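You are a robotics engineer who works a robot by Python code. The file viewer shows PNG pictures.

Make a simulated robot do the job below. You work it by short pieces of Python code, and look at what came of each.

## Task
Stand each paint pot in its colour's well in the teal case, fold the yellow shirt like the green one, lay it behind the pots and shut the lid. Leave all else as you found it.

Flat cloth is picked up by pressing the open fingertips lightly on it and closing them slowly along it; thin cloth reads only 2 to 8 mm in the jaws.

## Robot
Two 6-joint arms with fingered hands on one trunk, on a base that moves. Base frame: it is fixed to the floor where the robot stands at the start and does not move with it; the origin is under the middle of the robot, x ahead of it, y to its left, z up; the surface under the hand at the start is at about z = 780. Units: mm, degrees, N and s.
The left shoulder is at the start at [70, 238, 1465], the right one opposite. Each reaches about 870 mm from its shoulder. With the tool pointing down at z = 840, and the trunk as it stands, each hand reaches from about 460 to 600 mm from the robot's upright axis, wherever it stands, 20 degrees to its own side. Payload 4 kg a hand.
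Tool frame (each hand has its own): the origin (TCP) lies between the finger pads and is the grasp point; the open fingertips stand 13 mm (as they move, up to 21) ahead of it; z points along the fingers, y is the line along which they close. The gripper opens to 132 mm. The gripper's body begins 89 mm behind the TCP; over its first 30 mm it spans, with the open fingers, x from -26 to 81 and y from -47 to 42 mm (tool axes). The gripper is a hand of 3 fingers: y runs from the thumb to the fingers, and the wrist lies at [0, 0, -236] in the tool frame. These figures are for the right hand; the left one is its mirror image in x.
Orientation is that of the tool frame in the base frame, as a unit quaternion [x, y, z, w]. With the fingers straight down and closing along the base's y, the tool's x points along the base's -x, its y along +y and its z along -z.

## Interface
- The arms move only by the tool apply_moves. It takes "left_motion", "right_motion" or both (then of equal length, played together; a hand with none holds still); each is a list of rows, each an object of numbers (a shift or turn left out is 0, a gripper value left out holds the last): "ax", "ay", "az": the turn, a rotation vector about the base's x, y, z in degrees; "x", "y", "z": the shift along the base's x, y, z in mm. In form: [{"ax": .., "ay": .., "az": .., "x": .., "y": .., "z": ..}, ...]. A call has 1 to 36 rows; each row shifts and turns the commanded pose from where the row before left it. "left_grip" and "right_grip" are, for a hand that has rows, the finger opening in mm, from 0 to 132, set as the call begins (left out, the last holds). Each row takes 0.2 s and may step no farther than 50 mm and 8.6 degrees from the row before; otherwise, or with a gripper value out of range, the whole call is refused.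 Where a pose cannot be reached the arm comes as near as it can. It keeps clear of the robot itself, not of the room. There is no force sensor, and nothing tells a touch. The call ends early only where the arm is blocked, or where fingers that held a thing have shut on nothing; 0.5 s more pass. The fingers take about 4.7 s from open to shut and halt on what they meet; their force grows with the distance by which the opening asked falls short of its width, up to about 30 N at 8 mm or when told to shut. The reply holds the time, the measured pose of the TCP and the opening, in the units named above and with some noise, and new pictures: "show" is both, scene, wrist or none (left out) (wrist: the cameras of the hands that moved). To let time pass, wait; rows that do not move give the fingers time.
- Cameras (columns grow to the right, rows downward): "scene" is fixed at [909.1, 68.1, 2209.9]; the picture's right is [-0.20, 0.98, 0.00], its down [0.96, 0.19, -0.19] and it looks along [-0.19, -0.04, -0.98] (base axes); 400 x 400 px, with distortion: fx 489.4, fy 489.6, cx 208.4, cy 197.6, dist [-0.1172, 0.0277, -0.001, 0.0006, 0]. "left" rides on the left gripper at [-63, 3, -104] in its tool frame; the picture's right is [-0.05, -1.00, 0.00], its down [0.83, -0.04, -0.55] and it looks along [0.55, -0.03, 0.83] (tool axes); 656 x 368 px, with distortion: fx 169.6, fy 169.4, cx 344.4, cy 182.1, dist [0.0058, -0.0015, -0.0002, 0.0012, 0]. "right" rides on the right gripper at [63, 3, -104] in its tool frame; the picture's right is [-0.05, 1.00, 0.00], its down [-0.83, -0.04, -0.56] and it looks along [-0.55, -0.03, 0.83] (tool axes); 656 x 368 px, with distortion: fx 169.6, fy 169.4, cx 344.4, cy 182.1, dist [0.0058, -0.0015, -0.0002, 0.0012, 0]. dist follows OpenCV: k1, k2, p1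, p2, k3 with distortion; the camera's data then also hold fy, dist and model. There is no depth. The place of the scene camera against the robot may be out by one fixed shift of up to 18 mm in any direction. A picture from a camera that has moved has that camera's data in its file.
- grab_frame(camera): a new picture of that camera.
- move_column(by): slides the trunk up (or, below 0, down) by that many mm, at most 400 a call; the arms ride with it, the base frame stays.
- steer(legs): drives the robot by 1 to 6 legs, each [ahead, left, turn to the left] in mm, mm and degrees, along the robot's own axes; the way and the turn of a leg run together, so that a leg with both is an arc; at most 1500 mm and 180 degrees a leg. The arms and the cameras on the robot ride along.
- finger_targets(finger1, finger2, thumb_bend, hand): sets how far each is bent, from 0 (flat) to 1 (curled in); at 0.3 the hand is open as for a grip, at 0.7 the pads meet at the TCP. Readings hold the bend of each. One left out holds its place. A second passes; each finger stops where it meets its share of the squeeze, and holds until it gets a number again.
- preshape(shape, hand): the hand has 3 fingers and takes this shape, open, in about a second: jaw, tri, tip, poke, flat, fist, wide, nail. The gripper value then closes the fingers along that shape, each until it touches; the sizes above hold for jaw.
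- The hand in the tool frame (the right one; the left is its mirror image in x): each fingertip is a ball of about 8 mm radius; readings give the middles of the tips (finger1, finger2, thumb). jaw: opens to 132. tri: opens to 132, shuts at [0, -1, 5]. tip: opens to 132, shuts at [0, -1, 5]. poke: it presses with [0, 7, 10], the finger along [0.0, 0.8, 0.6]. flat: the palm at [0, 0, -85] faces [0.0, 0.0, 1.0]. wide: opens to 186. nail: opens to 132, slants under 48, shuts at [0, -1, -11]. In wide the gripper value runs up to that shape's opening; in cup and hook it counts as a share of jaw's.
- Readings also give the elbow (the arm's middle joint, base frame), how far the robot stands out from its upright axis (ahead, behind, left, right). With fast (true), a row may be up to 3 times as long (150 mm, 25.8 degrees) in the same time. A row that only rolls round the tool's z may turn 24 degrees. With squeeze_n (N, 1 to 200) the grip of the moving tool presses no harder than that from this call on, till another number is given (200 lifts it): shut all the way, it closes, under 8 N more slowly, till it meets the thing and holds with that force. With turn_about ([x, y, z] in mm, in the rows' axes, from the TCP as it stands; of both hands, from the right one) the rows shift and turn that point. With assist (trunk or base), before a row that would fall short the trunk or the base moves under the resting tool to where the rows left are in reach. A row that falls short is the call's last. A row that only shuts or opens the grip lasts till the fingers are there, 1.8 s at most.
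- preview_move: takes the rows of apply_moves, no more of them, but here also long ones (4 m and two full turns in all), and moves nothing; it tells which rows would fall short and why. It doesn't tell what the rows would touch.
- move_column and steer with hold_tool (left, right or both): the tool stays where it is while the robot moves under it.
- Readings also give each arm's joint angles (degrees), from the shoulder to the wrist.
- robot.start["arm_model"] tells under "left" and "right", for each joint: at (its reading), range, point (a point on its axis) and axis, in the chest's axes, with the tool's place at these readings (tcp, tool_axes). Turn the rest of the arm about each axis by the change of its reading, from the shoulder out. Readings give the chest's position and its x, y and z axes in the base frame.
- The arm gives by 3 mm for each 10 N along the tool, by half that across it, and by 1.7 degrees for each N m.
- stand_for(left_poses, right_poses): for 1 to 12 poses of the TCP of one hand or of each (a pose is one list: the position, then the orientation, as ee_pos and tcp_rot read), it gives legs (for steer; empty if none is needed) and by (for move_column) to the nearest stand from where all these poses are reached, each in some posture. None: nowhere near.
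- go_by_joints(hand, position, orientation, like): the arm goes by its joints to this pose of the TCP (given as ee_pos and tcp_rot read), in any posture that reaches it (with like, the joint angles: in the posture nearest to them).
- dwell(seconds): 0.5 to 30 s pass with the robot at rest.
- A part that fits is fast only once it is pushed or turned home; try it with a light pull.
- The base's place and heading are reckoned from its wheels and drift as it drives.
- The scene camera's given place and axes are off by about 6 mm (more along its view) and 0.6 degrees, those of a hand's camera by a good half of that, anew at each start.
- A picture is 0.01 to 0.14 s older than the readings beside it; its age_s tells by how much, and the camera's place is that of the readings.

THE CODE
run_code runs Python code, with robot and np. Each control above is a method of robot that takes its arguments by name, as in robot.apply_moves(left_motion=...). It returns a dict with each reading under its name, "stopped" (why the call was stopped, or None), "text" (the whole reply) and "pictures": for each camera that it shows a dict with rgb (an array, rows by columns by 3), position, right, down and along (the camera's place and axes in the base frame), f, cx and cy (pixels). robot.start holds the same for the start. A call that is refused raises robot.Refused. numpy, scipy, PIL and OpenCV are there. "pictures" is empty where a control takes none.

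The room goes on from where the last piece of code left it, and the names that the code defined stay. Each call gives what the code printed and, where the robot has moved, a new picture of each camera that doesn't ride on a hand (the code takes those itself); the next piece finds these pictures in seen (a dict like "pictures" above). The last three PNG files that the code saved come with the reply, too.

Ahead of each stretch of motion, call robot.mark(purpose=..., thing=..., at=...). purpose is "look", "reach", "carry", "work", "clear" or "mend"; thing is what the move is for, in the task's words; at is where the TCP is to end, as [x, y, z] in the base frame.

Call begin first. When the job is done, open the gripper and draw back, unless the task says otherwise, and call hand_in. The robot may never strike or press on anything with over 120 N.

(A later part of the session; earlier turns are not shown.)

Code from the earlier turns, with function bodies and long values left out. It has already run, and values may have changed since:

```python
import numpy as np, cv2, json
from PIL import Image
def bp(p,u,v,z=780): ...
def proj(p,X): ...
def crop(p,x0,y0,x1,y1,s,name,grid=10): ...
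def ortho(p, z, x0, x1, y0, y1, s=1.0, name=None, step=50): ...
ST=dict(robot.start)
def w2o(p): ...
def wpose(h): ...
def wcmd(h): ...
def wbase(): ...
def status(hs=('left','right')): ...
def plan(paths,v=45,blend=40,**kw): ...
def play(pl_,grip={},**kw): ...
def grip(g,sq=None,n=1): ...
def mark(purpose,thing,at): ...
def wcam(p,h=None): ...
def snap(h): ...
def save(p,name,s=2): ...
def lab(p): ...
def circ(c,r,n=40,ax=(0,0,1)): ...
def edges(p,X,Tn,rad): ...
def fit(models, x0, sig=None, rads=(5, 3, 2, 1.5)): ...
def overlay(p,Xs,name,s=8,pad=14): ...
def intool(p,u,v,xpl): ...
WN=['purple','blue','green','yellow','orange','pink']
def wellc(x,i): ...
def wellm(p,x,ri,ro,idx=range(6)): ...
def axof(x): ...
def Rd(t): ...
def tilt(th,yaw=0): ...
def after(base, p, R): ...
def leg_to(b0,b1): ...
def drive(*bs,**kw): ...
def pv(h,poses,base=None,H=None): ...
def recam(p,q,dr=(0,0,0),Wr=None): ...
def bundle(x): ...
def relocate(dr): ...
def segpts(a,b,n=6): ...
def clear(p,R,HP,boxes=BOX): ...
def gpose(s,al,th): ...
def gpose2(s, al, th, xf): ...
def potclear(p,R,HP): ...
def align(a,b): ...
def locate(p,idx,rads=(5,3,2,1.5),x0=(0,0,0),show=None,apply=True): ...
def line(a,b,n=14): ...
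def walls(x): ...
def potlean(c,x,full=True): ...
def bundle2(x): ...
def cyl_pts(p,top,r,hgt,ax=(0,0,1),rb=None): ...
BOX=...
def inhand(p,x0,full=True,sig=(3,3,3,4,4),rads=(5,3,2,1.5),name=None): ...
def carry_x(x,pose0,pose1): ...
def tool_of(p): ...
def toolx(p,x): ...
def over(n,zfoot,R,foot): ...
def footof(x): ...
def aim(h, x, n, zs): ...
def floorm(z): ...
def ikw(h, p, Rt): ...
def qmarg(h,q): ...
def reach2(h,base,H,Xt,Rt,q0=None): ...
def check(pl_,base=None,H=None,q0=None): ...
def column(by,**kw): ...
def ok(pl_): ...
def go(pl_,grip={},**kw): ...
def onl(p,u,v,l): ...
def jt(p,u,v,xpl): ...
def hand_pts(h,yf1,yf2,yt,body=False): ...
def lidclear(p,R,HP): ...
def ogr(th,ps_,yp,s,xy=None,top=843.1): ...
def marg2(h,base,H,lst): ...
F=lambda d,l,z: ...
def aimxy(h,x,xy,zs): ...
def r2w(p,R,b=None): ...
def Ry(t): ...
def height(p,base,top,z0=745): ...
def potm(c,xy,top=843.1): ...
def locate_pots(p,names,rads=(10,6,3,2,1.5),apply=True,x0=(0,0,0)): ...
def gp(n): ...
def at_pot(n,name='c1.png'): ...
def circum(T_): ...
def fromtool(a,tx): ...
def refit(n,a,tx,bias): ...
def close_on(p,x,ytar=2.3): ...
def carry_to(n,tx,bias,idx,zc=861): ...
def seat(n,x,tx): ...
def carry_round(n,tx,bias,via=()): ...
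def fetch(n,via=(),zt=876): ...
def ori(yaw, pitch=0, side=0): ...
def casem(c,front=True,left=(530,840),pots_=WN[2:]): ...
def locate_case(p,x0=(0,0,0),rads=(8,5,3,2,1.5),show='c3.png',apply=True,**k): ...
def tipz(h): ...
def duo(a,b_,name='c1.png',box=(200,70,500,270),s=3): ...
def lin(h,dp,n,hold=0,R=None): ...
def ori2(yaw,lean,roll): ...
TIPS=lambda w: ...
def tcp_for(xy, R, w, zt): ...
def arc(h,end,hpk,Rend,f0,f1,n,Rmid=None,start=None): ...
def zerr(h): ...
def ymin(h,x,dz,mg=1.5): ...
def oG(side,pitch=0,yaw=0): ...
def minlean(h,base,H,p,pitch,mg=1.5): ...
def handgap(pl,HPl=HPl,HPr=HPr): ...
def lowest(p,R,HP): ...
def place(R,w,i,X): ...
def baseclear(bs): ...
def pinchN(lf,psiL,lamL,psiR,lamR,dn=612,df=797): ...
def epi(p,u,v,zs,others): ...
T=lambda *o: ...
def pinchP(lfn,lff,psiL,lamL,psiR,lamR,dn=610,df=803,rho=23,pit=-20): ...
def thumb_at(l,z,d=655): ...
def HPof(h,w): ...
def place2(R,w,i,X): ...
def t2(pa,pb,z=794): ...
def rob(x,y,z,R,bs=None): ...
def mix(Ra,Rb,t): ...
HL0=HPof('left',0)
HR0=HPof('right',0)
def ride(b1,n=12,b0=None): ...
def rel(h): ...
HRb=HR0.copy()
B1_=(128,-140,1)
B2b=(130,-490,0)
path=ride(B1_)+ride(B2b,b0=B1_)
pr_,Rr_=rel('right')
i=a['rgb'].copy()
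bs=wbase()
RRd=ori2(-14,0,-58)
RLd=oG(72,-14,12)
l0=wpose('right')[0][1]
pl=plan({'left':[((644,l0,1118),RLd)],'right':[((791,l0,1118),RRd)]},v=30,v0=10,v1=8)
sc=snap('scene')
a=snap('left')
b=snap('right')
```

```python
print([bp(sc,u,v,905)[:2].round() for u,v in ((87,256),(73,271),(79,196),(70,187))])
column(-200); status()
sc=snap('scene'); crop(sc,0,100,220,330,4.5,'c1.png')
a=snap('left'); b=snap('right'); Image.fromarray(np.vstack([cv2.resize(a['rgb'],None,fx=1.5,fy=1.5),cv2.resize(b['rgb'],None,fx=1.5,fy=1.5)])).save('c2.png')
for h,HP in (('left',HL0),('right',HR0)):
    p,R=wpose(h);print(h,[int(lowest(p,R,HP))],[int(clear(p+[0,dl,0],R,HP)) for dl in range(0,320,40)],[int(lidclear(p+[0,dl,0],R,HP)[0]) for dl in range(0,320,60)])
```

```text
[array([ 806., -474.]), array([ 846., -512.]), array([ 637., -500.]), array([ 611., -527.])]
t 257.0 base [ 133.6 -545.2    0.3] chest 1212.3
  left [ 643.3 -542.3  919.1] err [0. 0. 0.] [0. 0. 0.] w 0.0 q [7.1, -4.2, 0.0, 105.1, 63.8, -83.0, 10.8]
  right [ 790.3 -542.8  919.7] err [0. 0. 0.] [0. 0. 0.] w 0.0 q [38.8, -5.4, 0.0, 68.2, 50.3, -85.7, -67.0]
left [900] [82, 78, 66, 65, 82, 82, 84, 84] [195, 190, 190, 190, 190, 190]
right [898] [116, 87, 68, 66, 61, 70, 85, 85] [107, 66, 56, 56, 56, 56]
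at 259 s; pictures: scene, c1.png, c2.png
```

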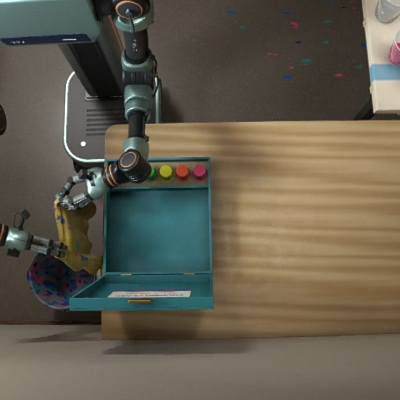

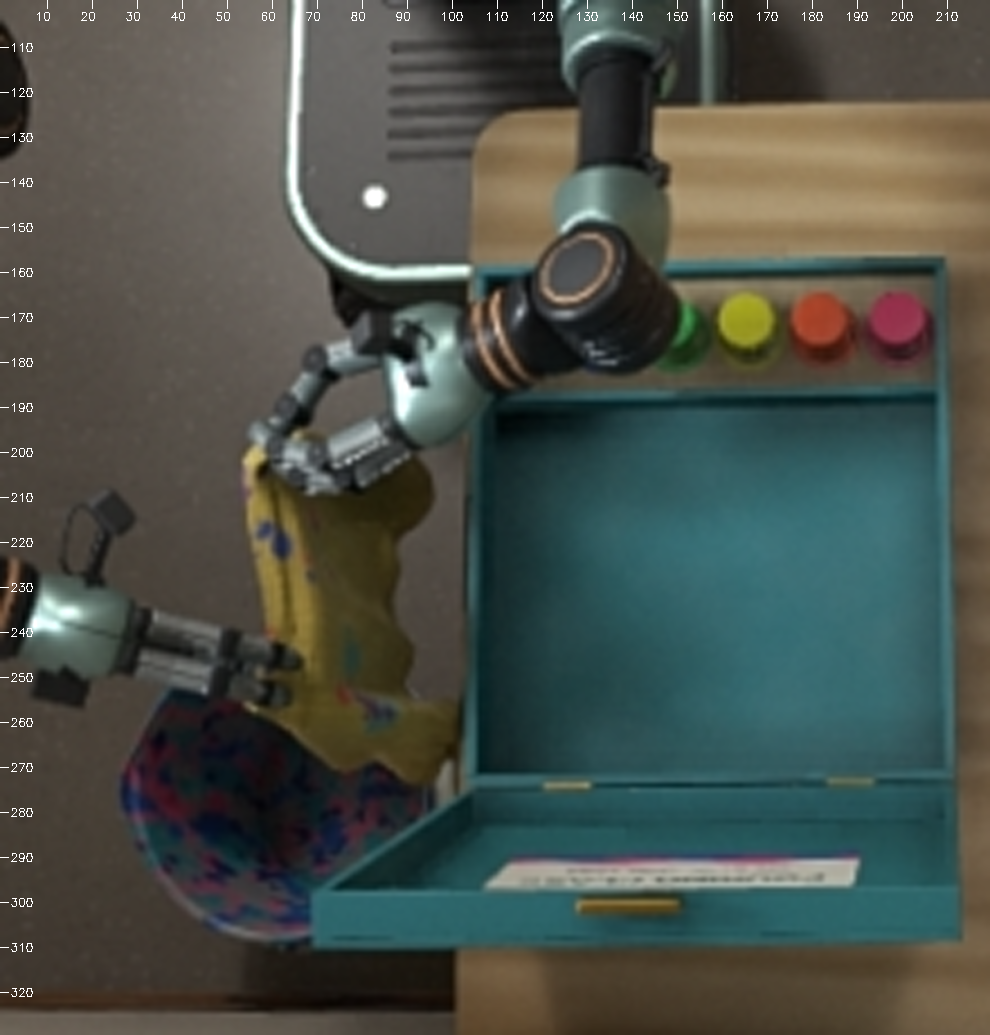

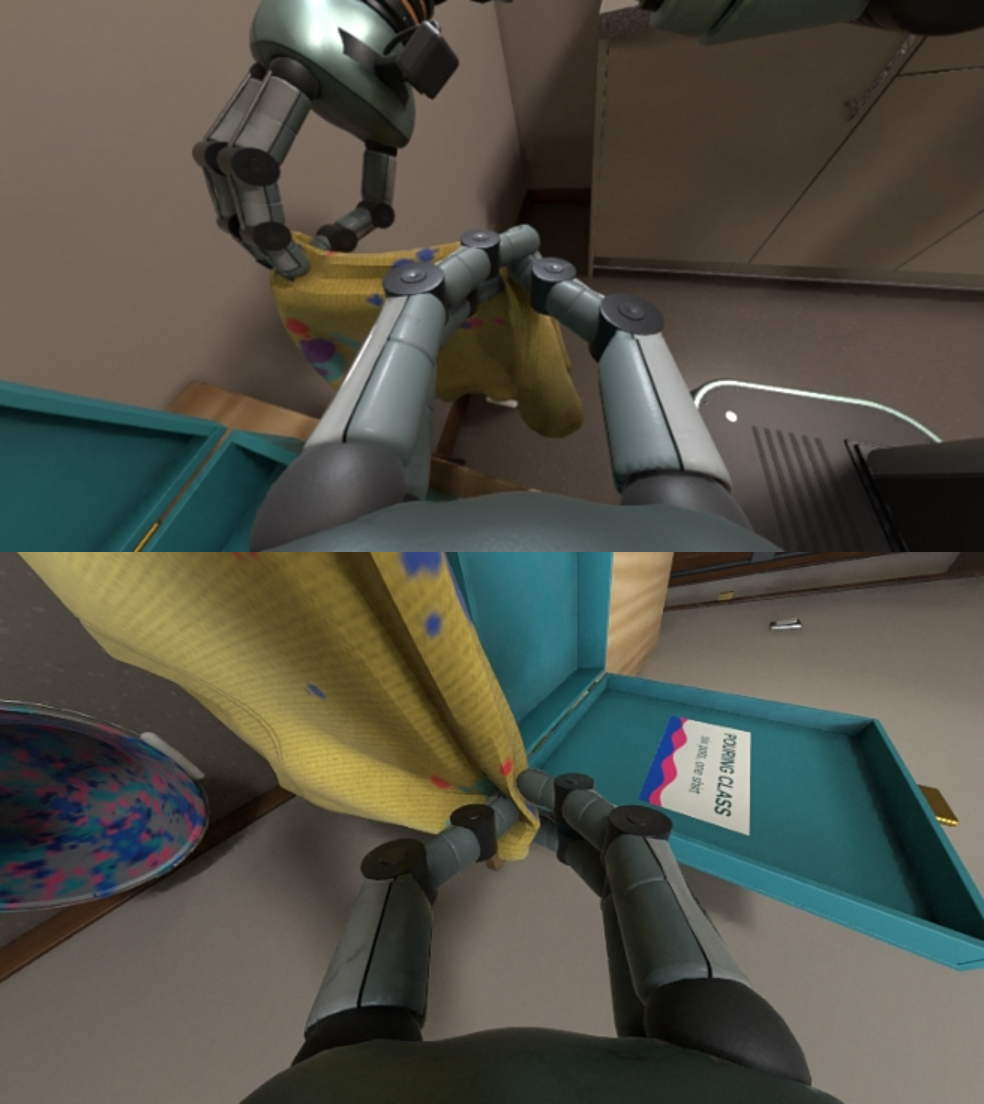

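```python
bs=wbase();drive((bs[0]-2,bs[1]+290,0.3)); status()
for h in ('left','right'): t=tipz(h);print(h,np.linalg.norm(t[:2]-t[2],axis=1).round(1))
sc=snap('scene'); ortho(sc,820,480,900,-540,-60,2.2,'c1.png')
a=snap('left'); b=snap('right'); Image.fromarray(np.vstack([cv2.resize(a['rgb'],None,fx=1.5,fy=1.5),cv2.resize(b['rgb'],None,fx=1.5,fy=1.5)])).save('c2.png')
```

```text
[[-0.6, 290.0, 0.04]] 
t 262.2 base [ 129.6 -261.6    0.6] chest 1212.4
  left [ 641.8 -258.5  918.3] err [0. 0. 0.] [0. 0. 0.] w 0.0 q [7.1, -4.3, 0.0, 104.9, 63.8, -82.9, 10.7]
  right [ 788.3 -258.2  918.4] err [0. 0. 0.] [0. 0. 0.] w 0.0 q [38.8, -5.4, 0.0, 68.0, 50.3, -85.6, -67.1]
left [12.4 17.5]
right [19.7 21.4]
at 263 s; pictures: scene, c1.png, c2.png
```

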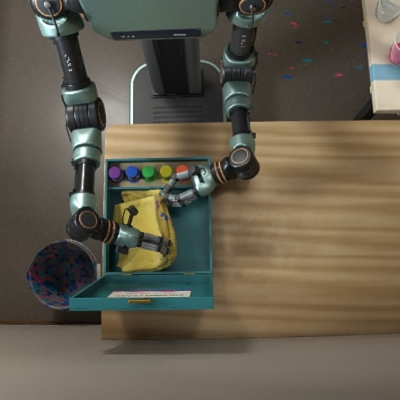

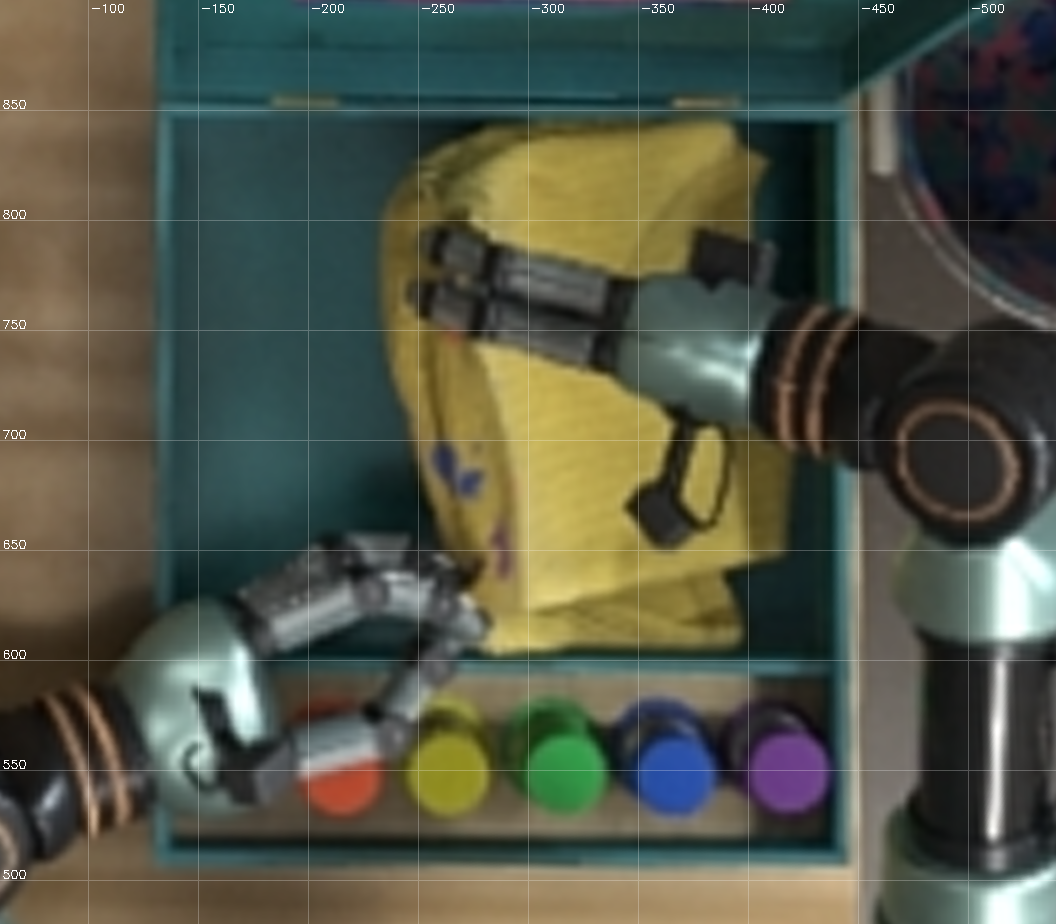

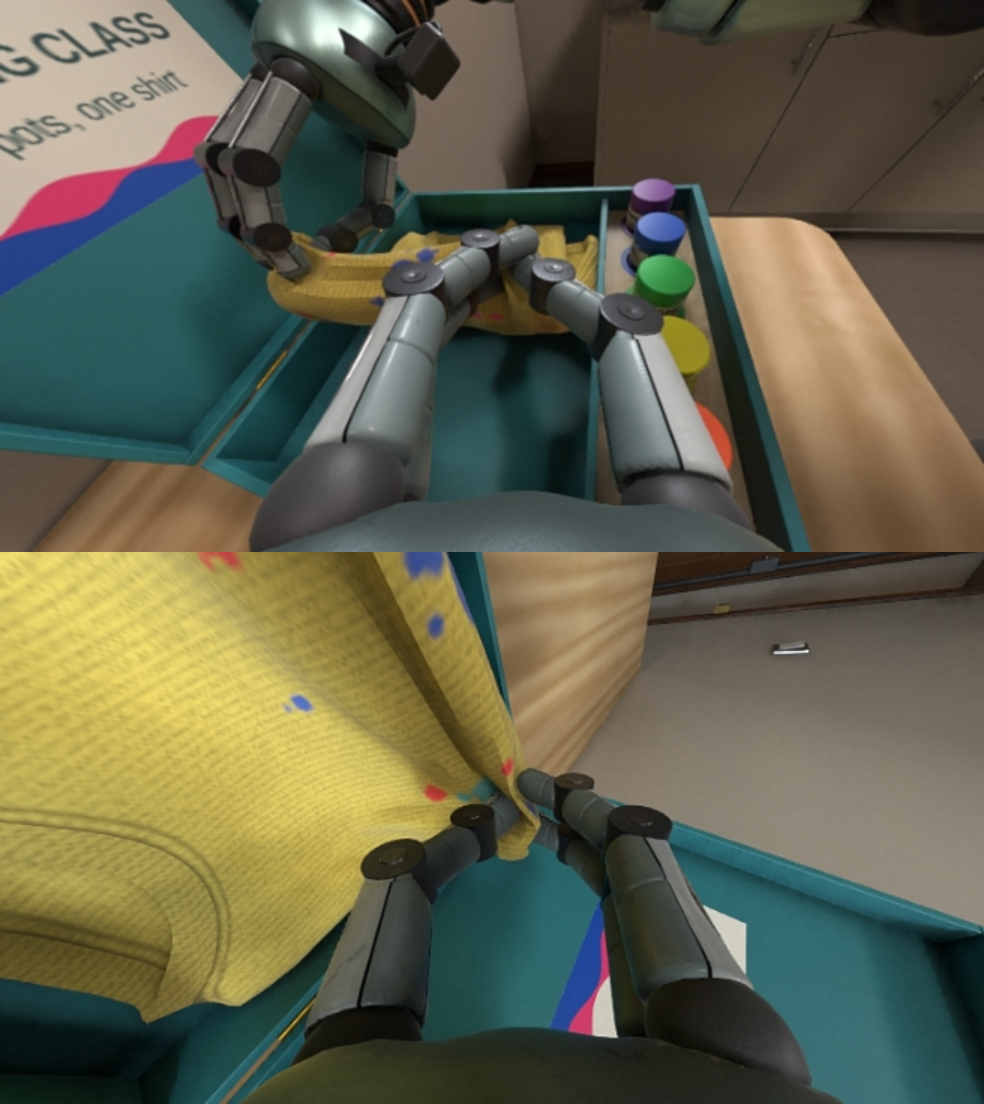

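```python
POTS=[((540,-428,800),(576,-142,851))]
ca=locate_case(a,apply=False,show='c3.png',left=(800,840),pots_=WN[:3]) if True else None
for zL,RLe in ((850,oG(55,-8,8)),(845,oG(50,-6,6)),(840,oG(46,-6,6))):
    p=np.array([644,-180,zL]);print('L',zL,[(int(clear(p,RLe,HPof('left',w))),int(clear(p,RLe,HPof('left',w),POTS))) for w in (0,26)],round(reach2('left',wbase(),1212,p,RLe)[1],1))
for l,z,r,ps in ((-200,860,68,16),(-200,860,72,16),(-205,858,66,14),(-205,855,66,14)):
    p=np.array([790,l,z]);R=ori2(-ps,0,-r);HP=HPof('right',26);HP[-3,3]=80
    print('R',l,z,r,int(clear(p,R,HP)),lidclear(p,R,HP)[0],int(lowest(p,R,HP)),reach2('right',wbase(),1212,p,R))
```

```text
drift [-2.83, 0.11, 0.33] 0.128
L 850 [(14, 16), (14, 10)] 14.3
L 845 [(12, 17), (12, 11)] 12.3
L 840 [(10, 15), (10, 9)] 10.2
R -200 860 68 35 47.7 821 (array([ 36.9,  -8.9,   0. ,  52.7,  59.3, -69.8, -81.4]), np.float64(0.08517121483855483))
R -200 860 72 18 48.2 817 (array([ 36.8,  -8.2,   0. ,  50.2,  65.1, -68.5, -85.6]), np.float64(0.8248104429846013))
R -205 858 66 39 47.4 821 (array([ 38.8,  -8.4,   0. ,  50.5,  58.2, -71.8, -81.8]), np.float64(0.6474050378890492))
R -205 855 66 36 46.9 818 (array([ 38.9,  -8.3,   0. ,  49.8,  58.5, -71.5, -82.4]), np.float64(0.6886462491029199))
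at 263 s; pictures: c3.png
```

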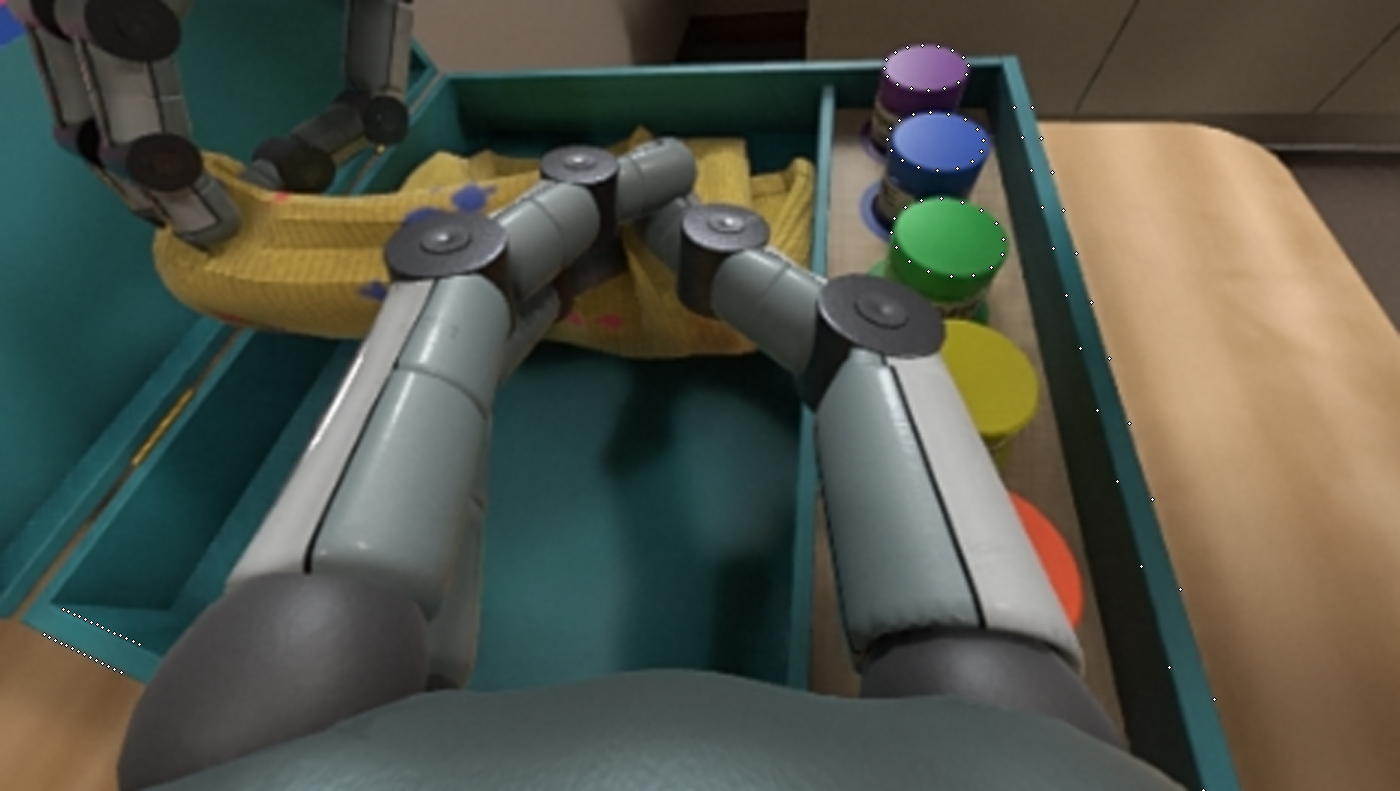

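```python
ca=locate_case(a,apply=True,show=None,left=(800,840),pots_=WN[:3]);status()
RLe=oG(52,-6,6);RRe=ori2(-11,0,-67)
pl0,Rl0=wcmd('left');pr0,Rr0=wcmd('right')
pl=plan({'left':[((643,-214,888),mix(Rl0,RLe,0.55)),((645,-186,848),RLe)],'right':[((787,-226,892),mix(Rr0,RRe,0.65)),((789,-207,860),RRe)]},v=16,blend=20,v0=8,v1=6)
print([int(np.linalg.norm(p[0]-q[0])) for p,q in zip(pl['left'],pl['right'])],[int(clear(p,R,HL0,BOX+POTS)) for p,R in pl['left']],[int(clear(p,R,HRb,BOX+POTS)) for p,R in pl['right']])
go(pl); status()
sc=snap('scene'); ortho(sc,815,480,900,-540,-60,2.2,'c1.png')
a=snap('left'); b=snap('right'); Image.fromarray(np.vstack([cv2.resize(a['rgb'],None,fx=1.5,fy=1.5),cv2.resize(b['rgb'],None,fx=1.5,fy=1.5)])).save('c2.png')
```

```text
drift [-2.83, 0.11, 0.33] 0.128
t 262.2 base [ 126.6 -263.9    0.9] chest 1212.4
  left [ 638.8 -257.9  918.3] err [0. 0. 0.] [0. 0. 0.] w 0.0 q [7.1, -4.3, 0.0, 104.9, 63.8, -82.9, 10.7]
  right [ 785.3 -256.7  918.4] err [0. 0. 0.] [0. 0. 0.] w 0.0 q [38.8, -5.4, 0.0, 68.0, 50.3, -85.6, -67.1]
[146, 145, 145, 144, 144, 144, 144, 145, 145, 146] [58, 54, 51, 47, 43, 38, 32, 26, 20, 19] [87, 83, 78, 74, 70, 65, 59, 51, 41, 38]
left margins [5, 6, 8, 9, 10, 11, 11, 12, 12, 12] max step 1 q end [ 14.8   2.9   0.   95.4  54.4 -94.7  14.5]
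right margins [4, 4, 3, 3, 3, 2, 2, 2, 2, 2] max step 3 q end [ 42.1  -7.3   0.   44.6  61.4 -73.2 -85.9]
t 265.7 base [ 127.8 -261.8    0.5] chest 1212.4
  left [ 645.6 -183.3  848.5] err [0.6 2.7 0.5] [-0.2 -0.1  0. ] w 0.0 q [14.0, 3.7, 0.0, 97.0, 55.4, -94.7, 15.1]
  right [ 789.5 -205.   860.8] err [0.5 2.  0.8] [-0.1 -0.1  0.1] w 0.0 q [40.8, -7.7, 0.0, 47.8, 60.5, -74.0, -84.6]
at 266 s; pictures: scene, c1.png, c2.png
```

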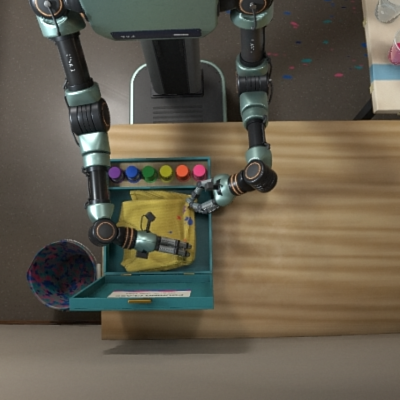

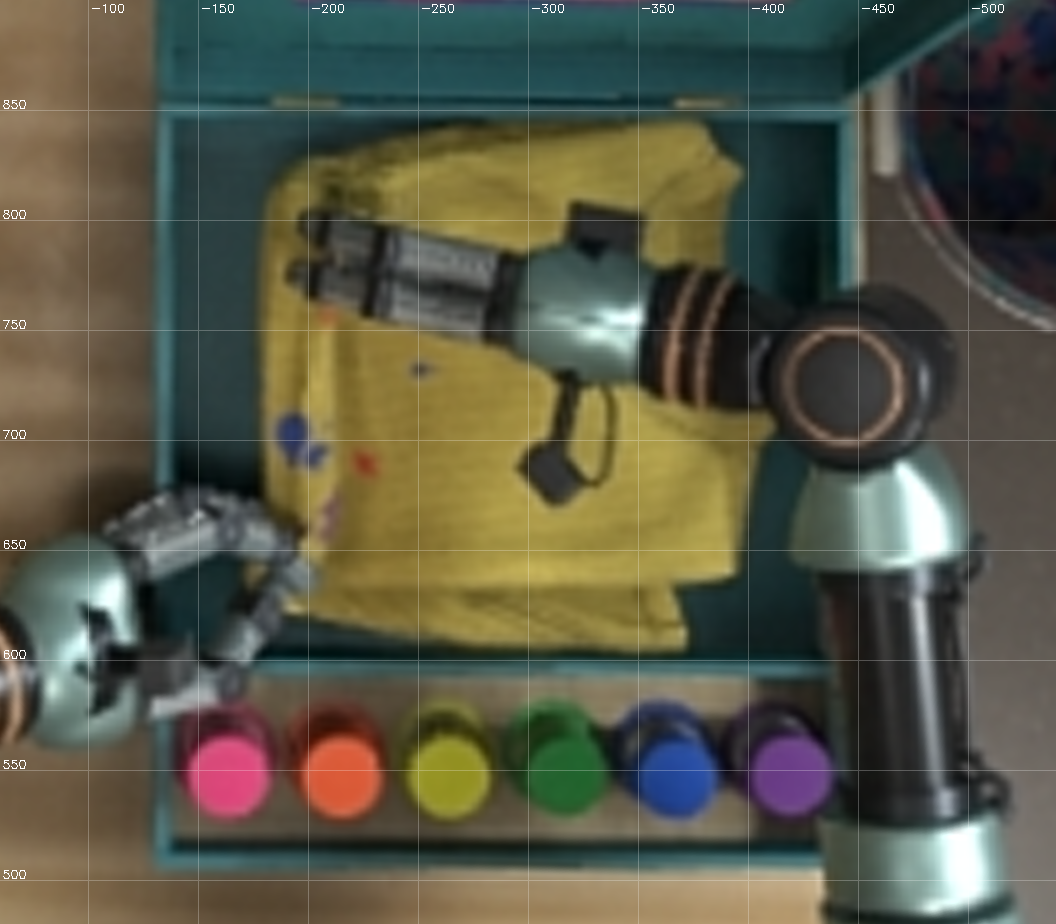

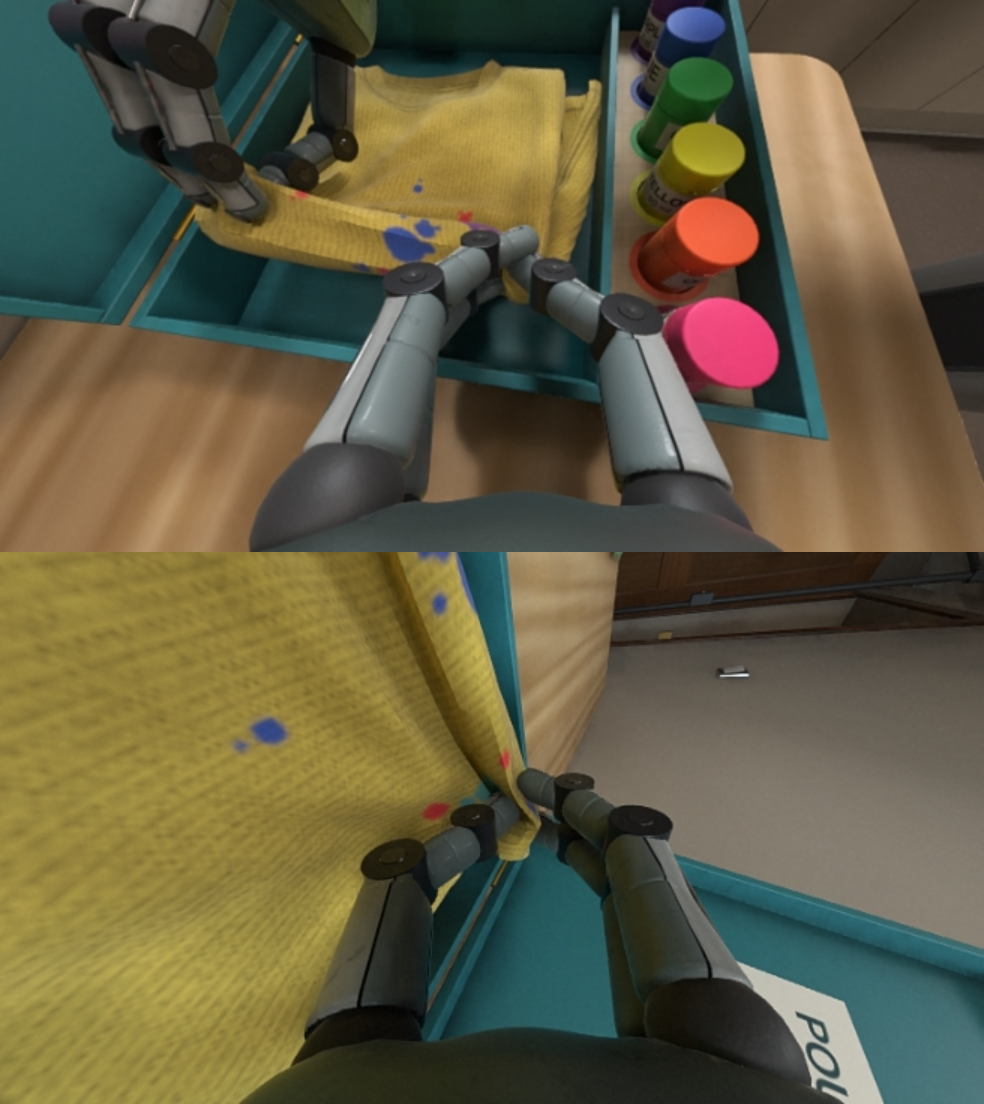

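```python
mark('clear','yellow shirt',(789,-207,860))
grip({'left':24,'right':24},n=1); status(); print(tipz('left').round(),tipz('right').round())
sc=snap('scene'); ortho(sc,815,480,900,-540,-60,2.2,'c1.png')
a=snap('left'); b=snap('right'); Image.fromarray(np.vstack([cv2.resize(a['rgb'],None,fx=1.5,fy=1.5),cv2.resize(b['rgb'],None,fx=1.5,fy=1.5)])).save('c2.png')
```

```text
t 267.8 base [ 127.8 -261.8    0.5] chest 1212.4
  left [ 645.2 -183.9  848.4] err [0.2 2.1 0.4] [-0.2  0.1 -0.1] w 23.2 q [13.9, 3.5, 0.0, 97.0, 55.2, -94.8, 15.1]
  right [ 789.6 -204.8  860.7] err [0.6 2.2 0.7] [-0.1 -0.1  0.1] w 25.7 q [40.8, -7.7, 0.0, 47.7, 60.5, -73.9, -84.7]
[[ 665. -193.  857.]
 [ 666. -179.  837.]
 [ 624. -189.  844.]] [[ 780. -191.  878.]
 [ 804. -195.  877.]
 [ 790. -210.  839.]]
at 268 s; pictures: scene, c1.png, c2.png
```

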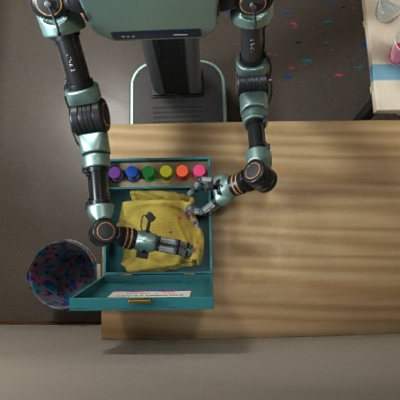

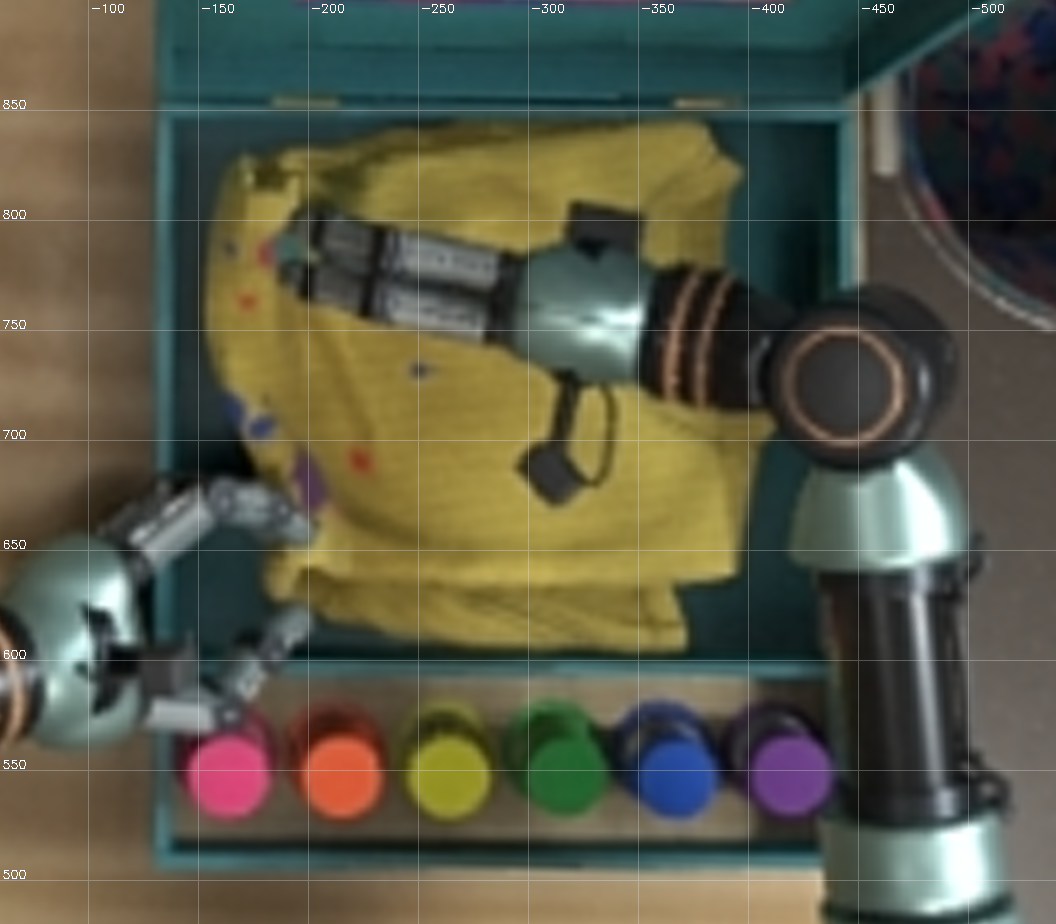

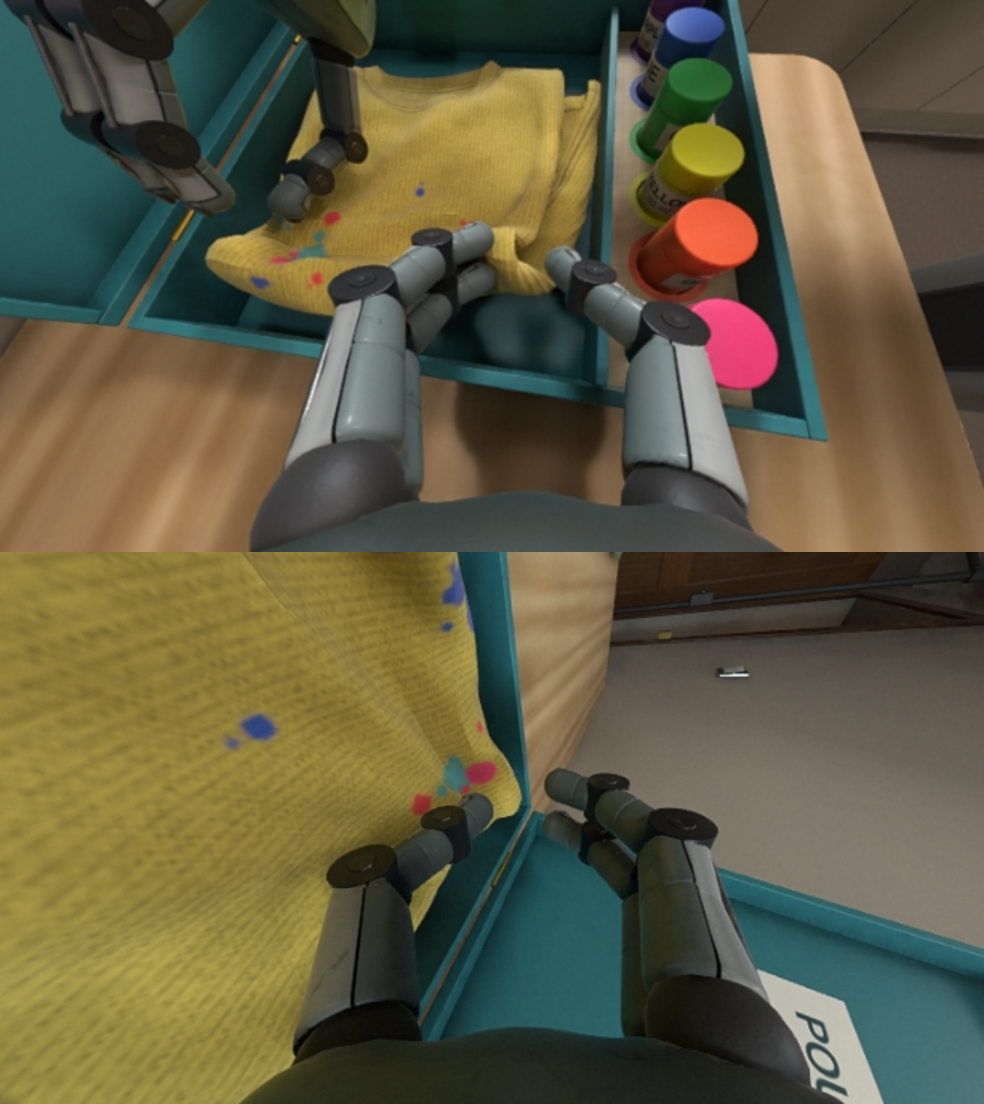

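```python
RRv=oG(-22,-12)
pr0,Rr0=wcmd('right');pl0,Rl0=wcmd('left')
mark('clear','yellow shirt',(690,-345,925))
pl=plan({'left':[((650,-176,875),oG(52,-6,6)),((652,-160,915),oG(50,-6,4))],
         'right':[((783,-232,885),mix(Rr0,RRv,0.08)),((740,-300,925),mix(Rr0,RRv,0.55)),((695,-350,925),RRv)]},v=45,blend=25)
print(len(pl['left']),handgap(pl,HPof('left',24),HPof('right',120)),[int(clear(p,R,HPof('right',min(130,24+5.6*k)),BOX+POTS)) for k,(p,R) in enumerate(pl['right'])],[int(lidclear(p,R,HPof('right',120))[0]) for p,R in pl['right']],[int(lowest(p,R,HPof('right',min(130,24+5.6*k)))) for k,(p,R) in enumerate(pl['right'])])
check(pl);print(ok(pl))
```

```text
14 [95, 104, 108, 106, 108, 114, 121, 129, 137, 146, 154, 162, 166, 167] [56, 66, 79, 92, 102, 110, 111, 113, 109, 100, 93, 87, 82, 78] [54, 56, 58, 60, 62, 64, 68, 71, 75, 81, 87, 92, 96, 97] [832, 849, 860, 866, 872, 879, 887, 890, 892, 894, 896, 899, 900, 901]
left margins [12, 13, 13, 13, 14, 14, 15, 15, 15, 15, 14, 13, 13, 13] max step 0 q end [  21.1    7.7    0.   100.1   59.2 -102.5   22.6]
right margins [2, 3, 3, 2, 2, 2, 2, 1, 0, -1, -1, -2, -2, -2] max step 11 q end [  31.1  -10.8    0.    98.8   13.  -116.2    9.9]
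True
at 268 s; pictures: scene
```

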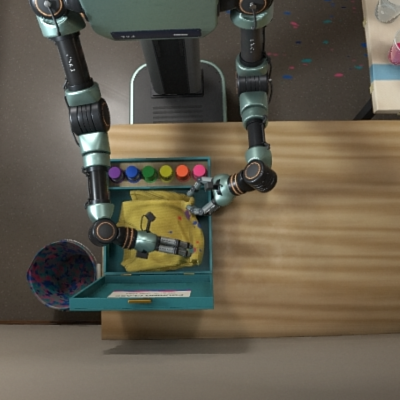

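```python
RRv=oG(-33,-10)
pl=plan({'left':[((650,-176,875),oG(52,-6,6)),((652,-162,905),oG(50,-6,4))],
         'right':[((783,-232,885),mix(Rr0,RRv,0.08)),((740,-305,915),mix(Rr0,RRv,0.55)),((695,-360,905),RRv)]},v=45,blend=25)
go(pl,grip={'right':120}); status()
sc=snap('scene'); ortho(sc,810,480,900,-540,-60,2.2,'c1.png')
a=snap('left'); b=snap('right'); Image.fromarray(np.vstack([cv2.resize(a['rgb'],None,fx=1.5,fy=1.5),cv2.resize(b['rgb'],None,fx=1.5,fy=1.5)])).save('c2.png')
ortho(b,805,580,870,-450,-120,3,'c3.png',step=20)
```

```text
left margins [12, 13, 13, 13, 14, 14, 14, 15, 15, 15, 15, 14, 14, 13] max step 0 q end [  20.3    7.2    0.    99.3   58.4 -101.7   21.3]
right margins [2, 3, 3, 4, 4, 5, 5, 6, 6, 7, 7, 7, 6, 5] max step 10 q end [  29.1   -1.1    0.    94.9   34.1 -109.9   14. ]
t 271.0 base [ 127.8 -261.8    0.5] chest 1212.4
  left [ 652.5 -160.6  905.7] err [0.5 1.4 0.7] [-0.3  0.   0.3] w 23.2 q [19.9, 7.6, 0.0, 100.4, 59.2, -101.5, 21.8]
  right [ 695.1 -358.8  906.3] err [0.1 1.2 1.3] [-0.1  0.   0.4] w 121.0 q [28.9, -1.2, 0.0, 96.3, 34.2, -110.7, 14.4]
at 271 s; pictures: scene, c1.png, c2.png, c3.png
```

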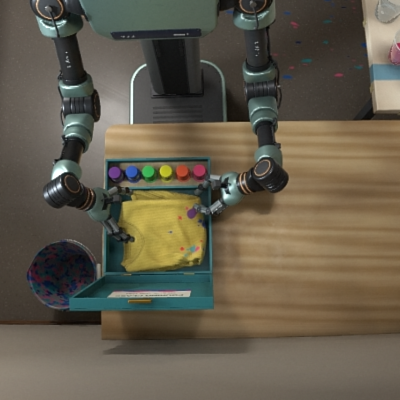

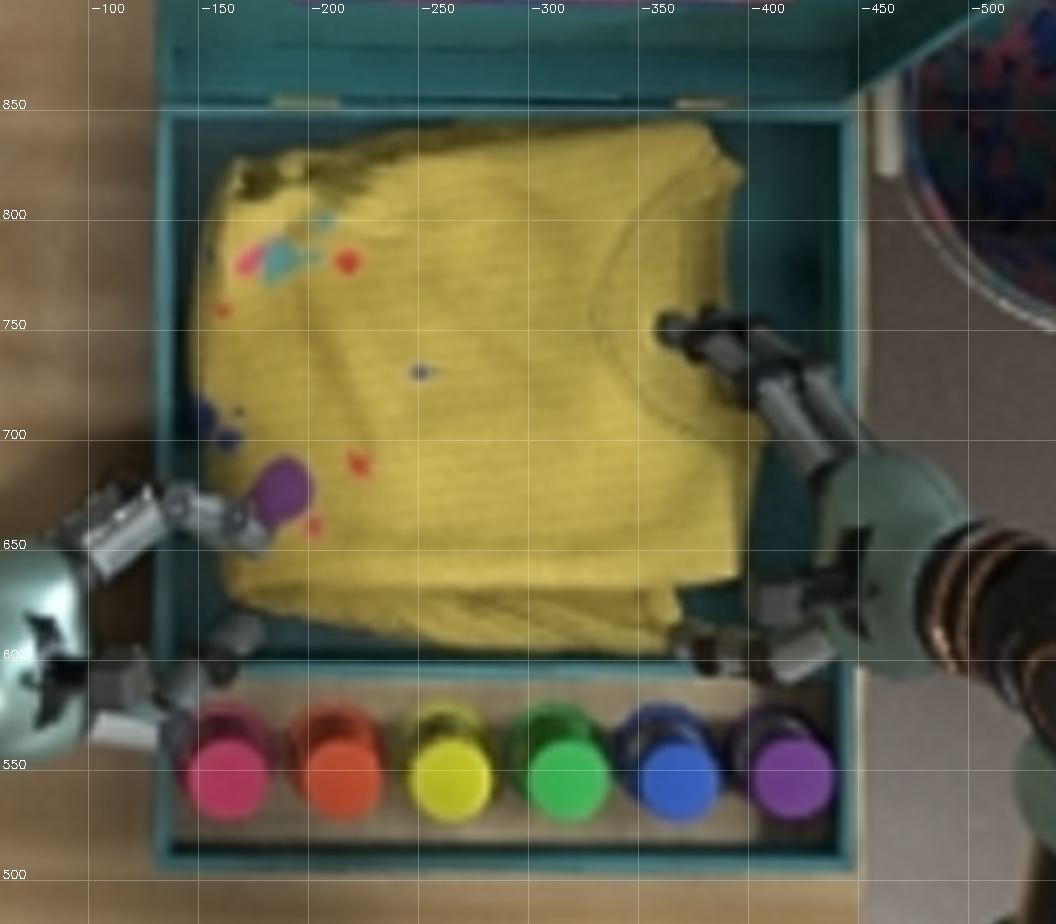

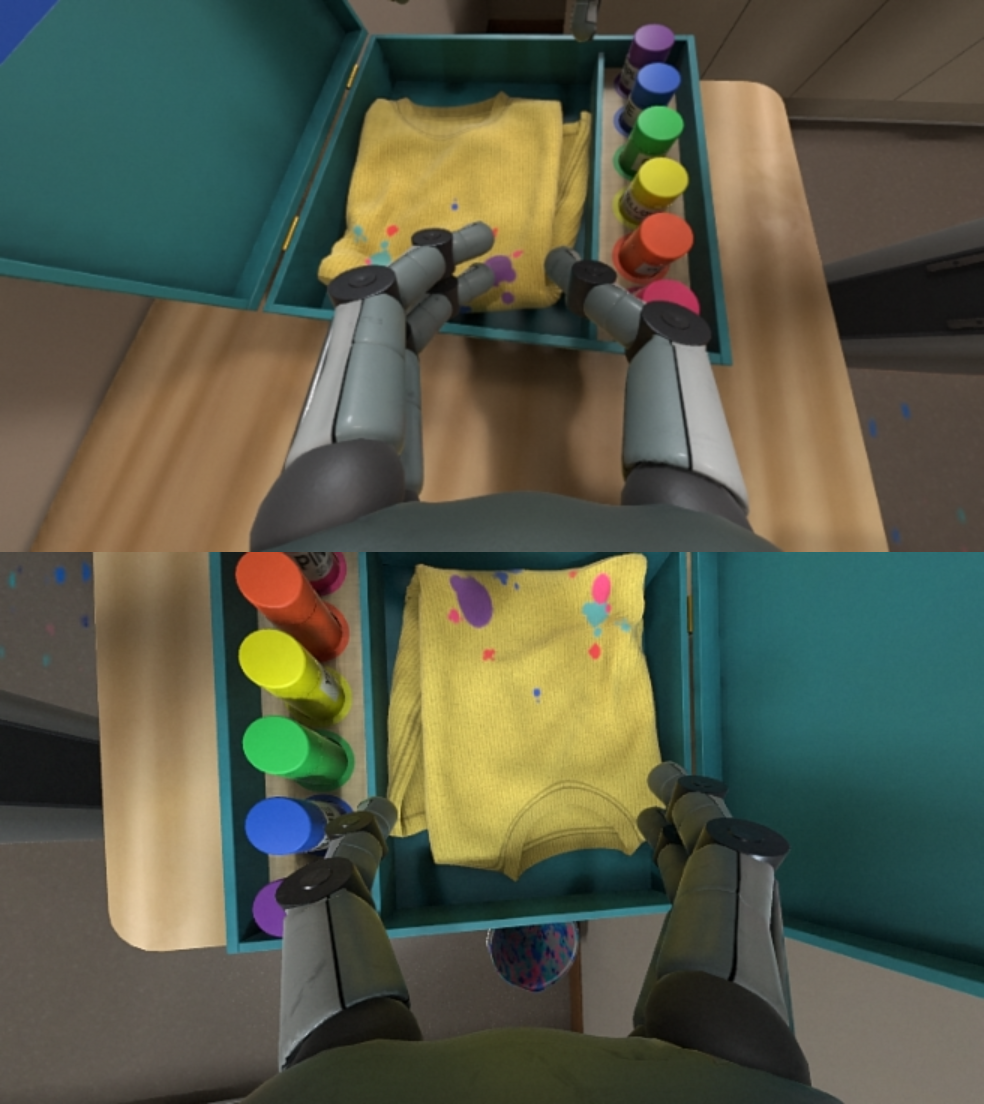

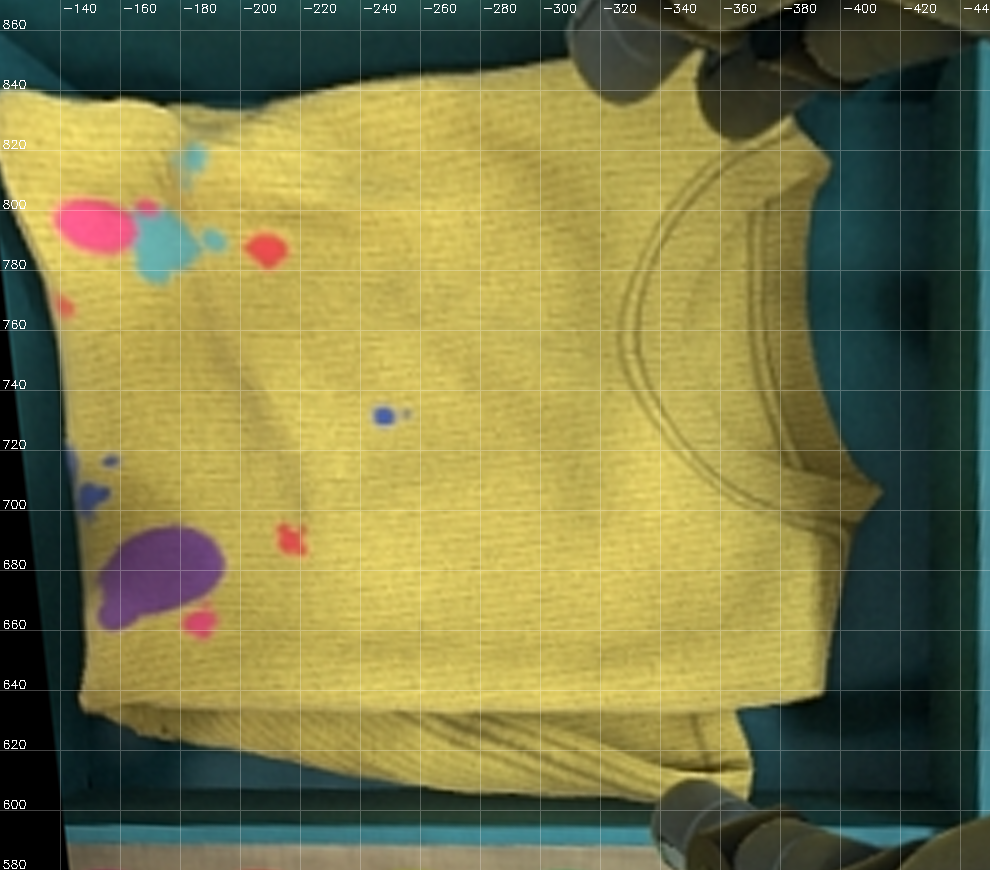

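```python
A5,B5,S5=a,b,sc
crop(a,320,50,420,215,6,'c1.png');crop(b,235,0,335,225,4.5,'c2.png');crop(sc,105,180,215,280,9,'c3.png')
T((A5,303,137.5),(B5,357.7,93.5));T((A5,261,153.5),(B5,396.5,66.5));T((A5,345,169),(B5,302.5,42.5));T((A5,335,61),(B5,343,218.5));T((A5,374,66),(B5,290,207))
```

```text
[ 730.9 -248.7  805.6] [[-0.5, -0.0], [-0.5, 0.2]]
[ 783.  -215.2  812.6] [[-0.4, -0.1], [-0.4, 0.2]]
[ 662.7 -199.1  820.2] [[-0.7, 0.0], [-0.7, 0.1]]
[ 706.7 -416.3  791.5] [[-0.6, 0.0], [-0.7, 0.1]]
[ 636.9 -394.8  800.4] [[-0.9, 0.2], [-1.2, 0.2]]
at 271 s; pictures: c1.png, c2.png, c3.png
```

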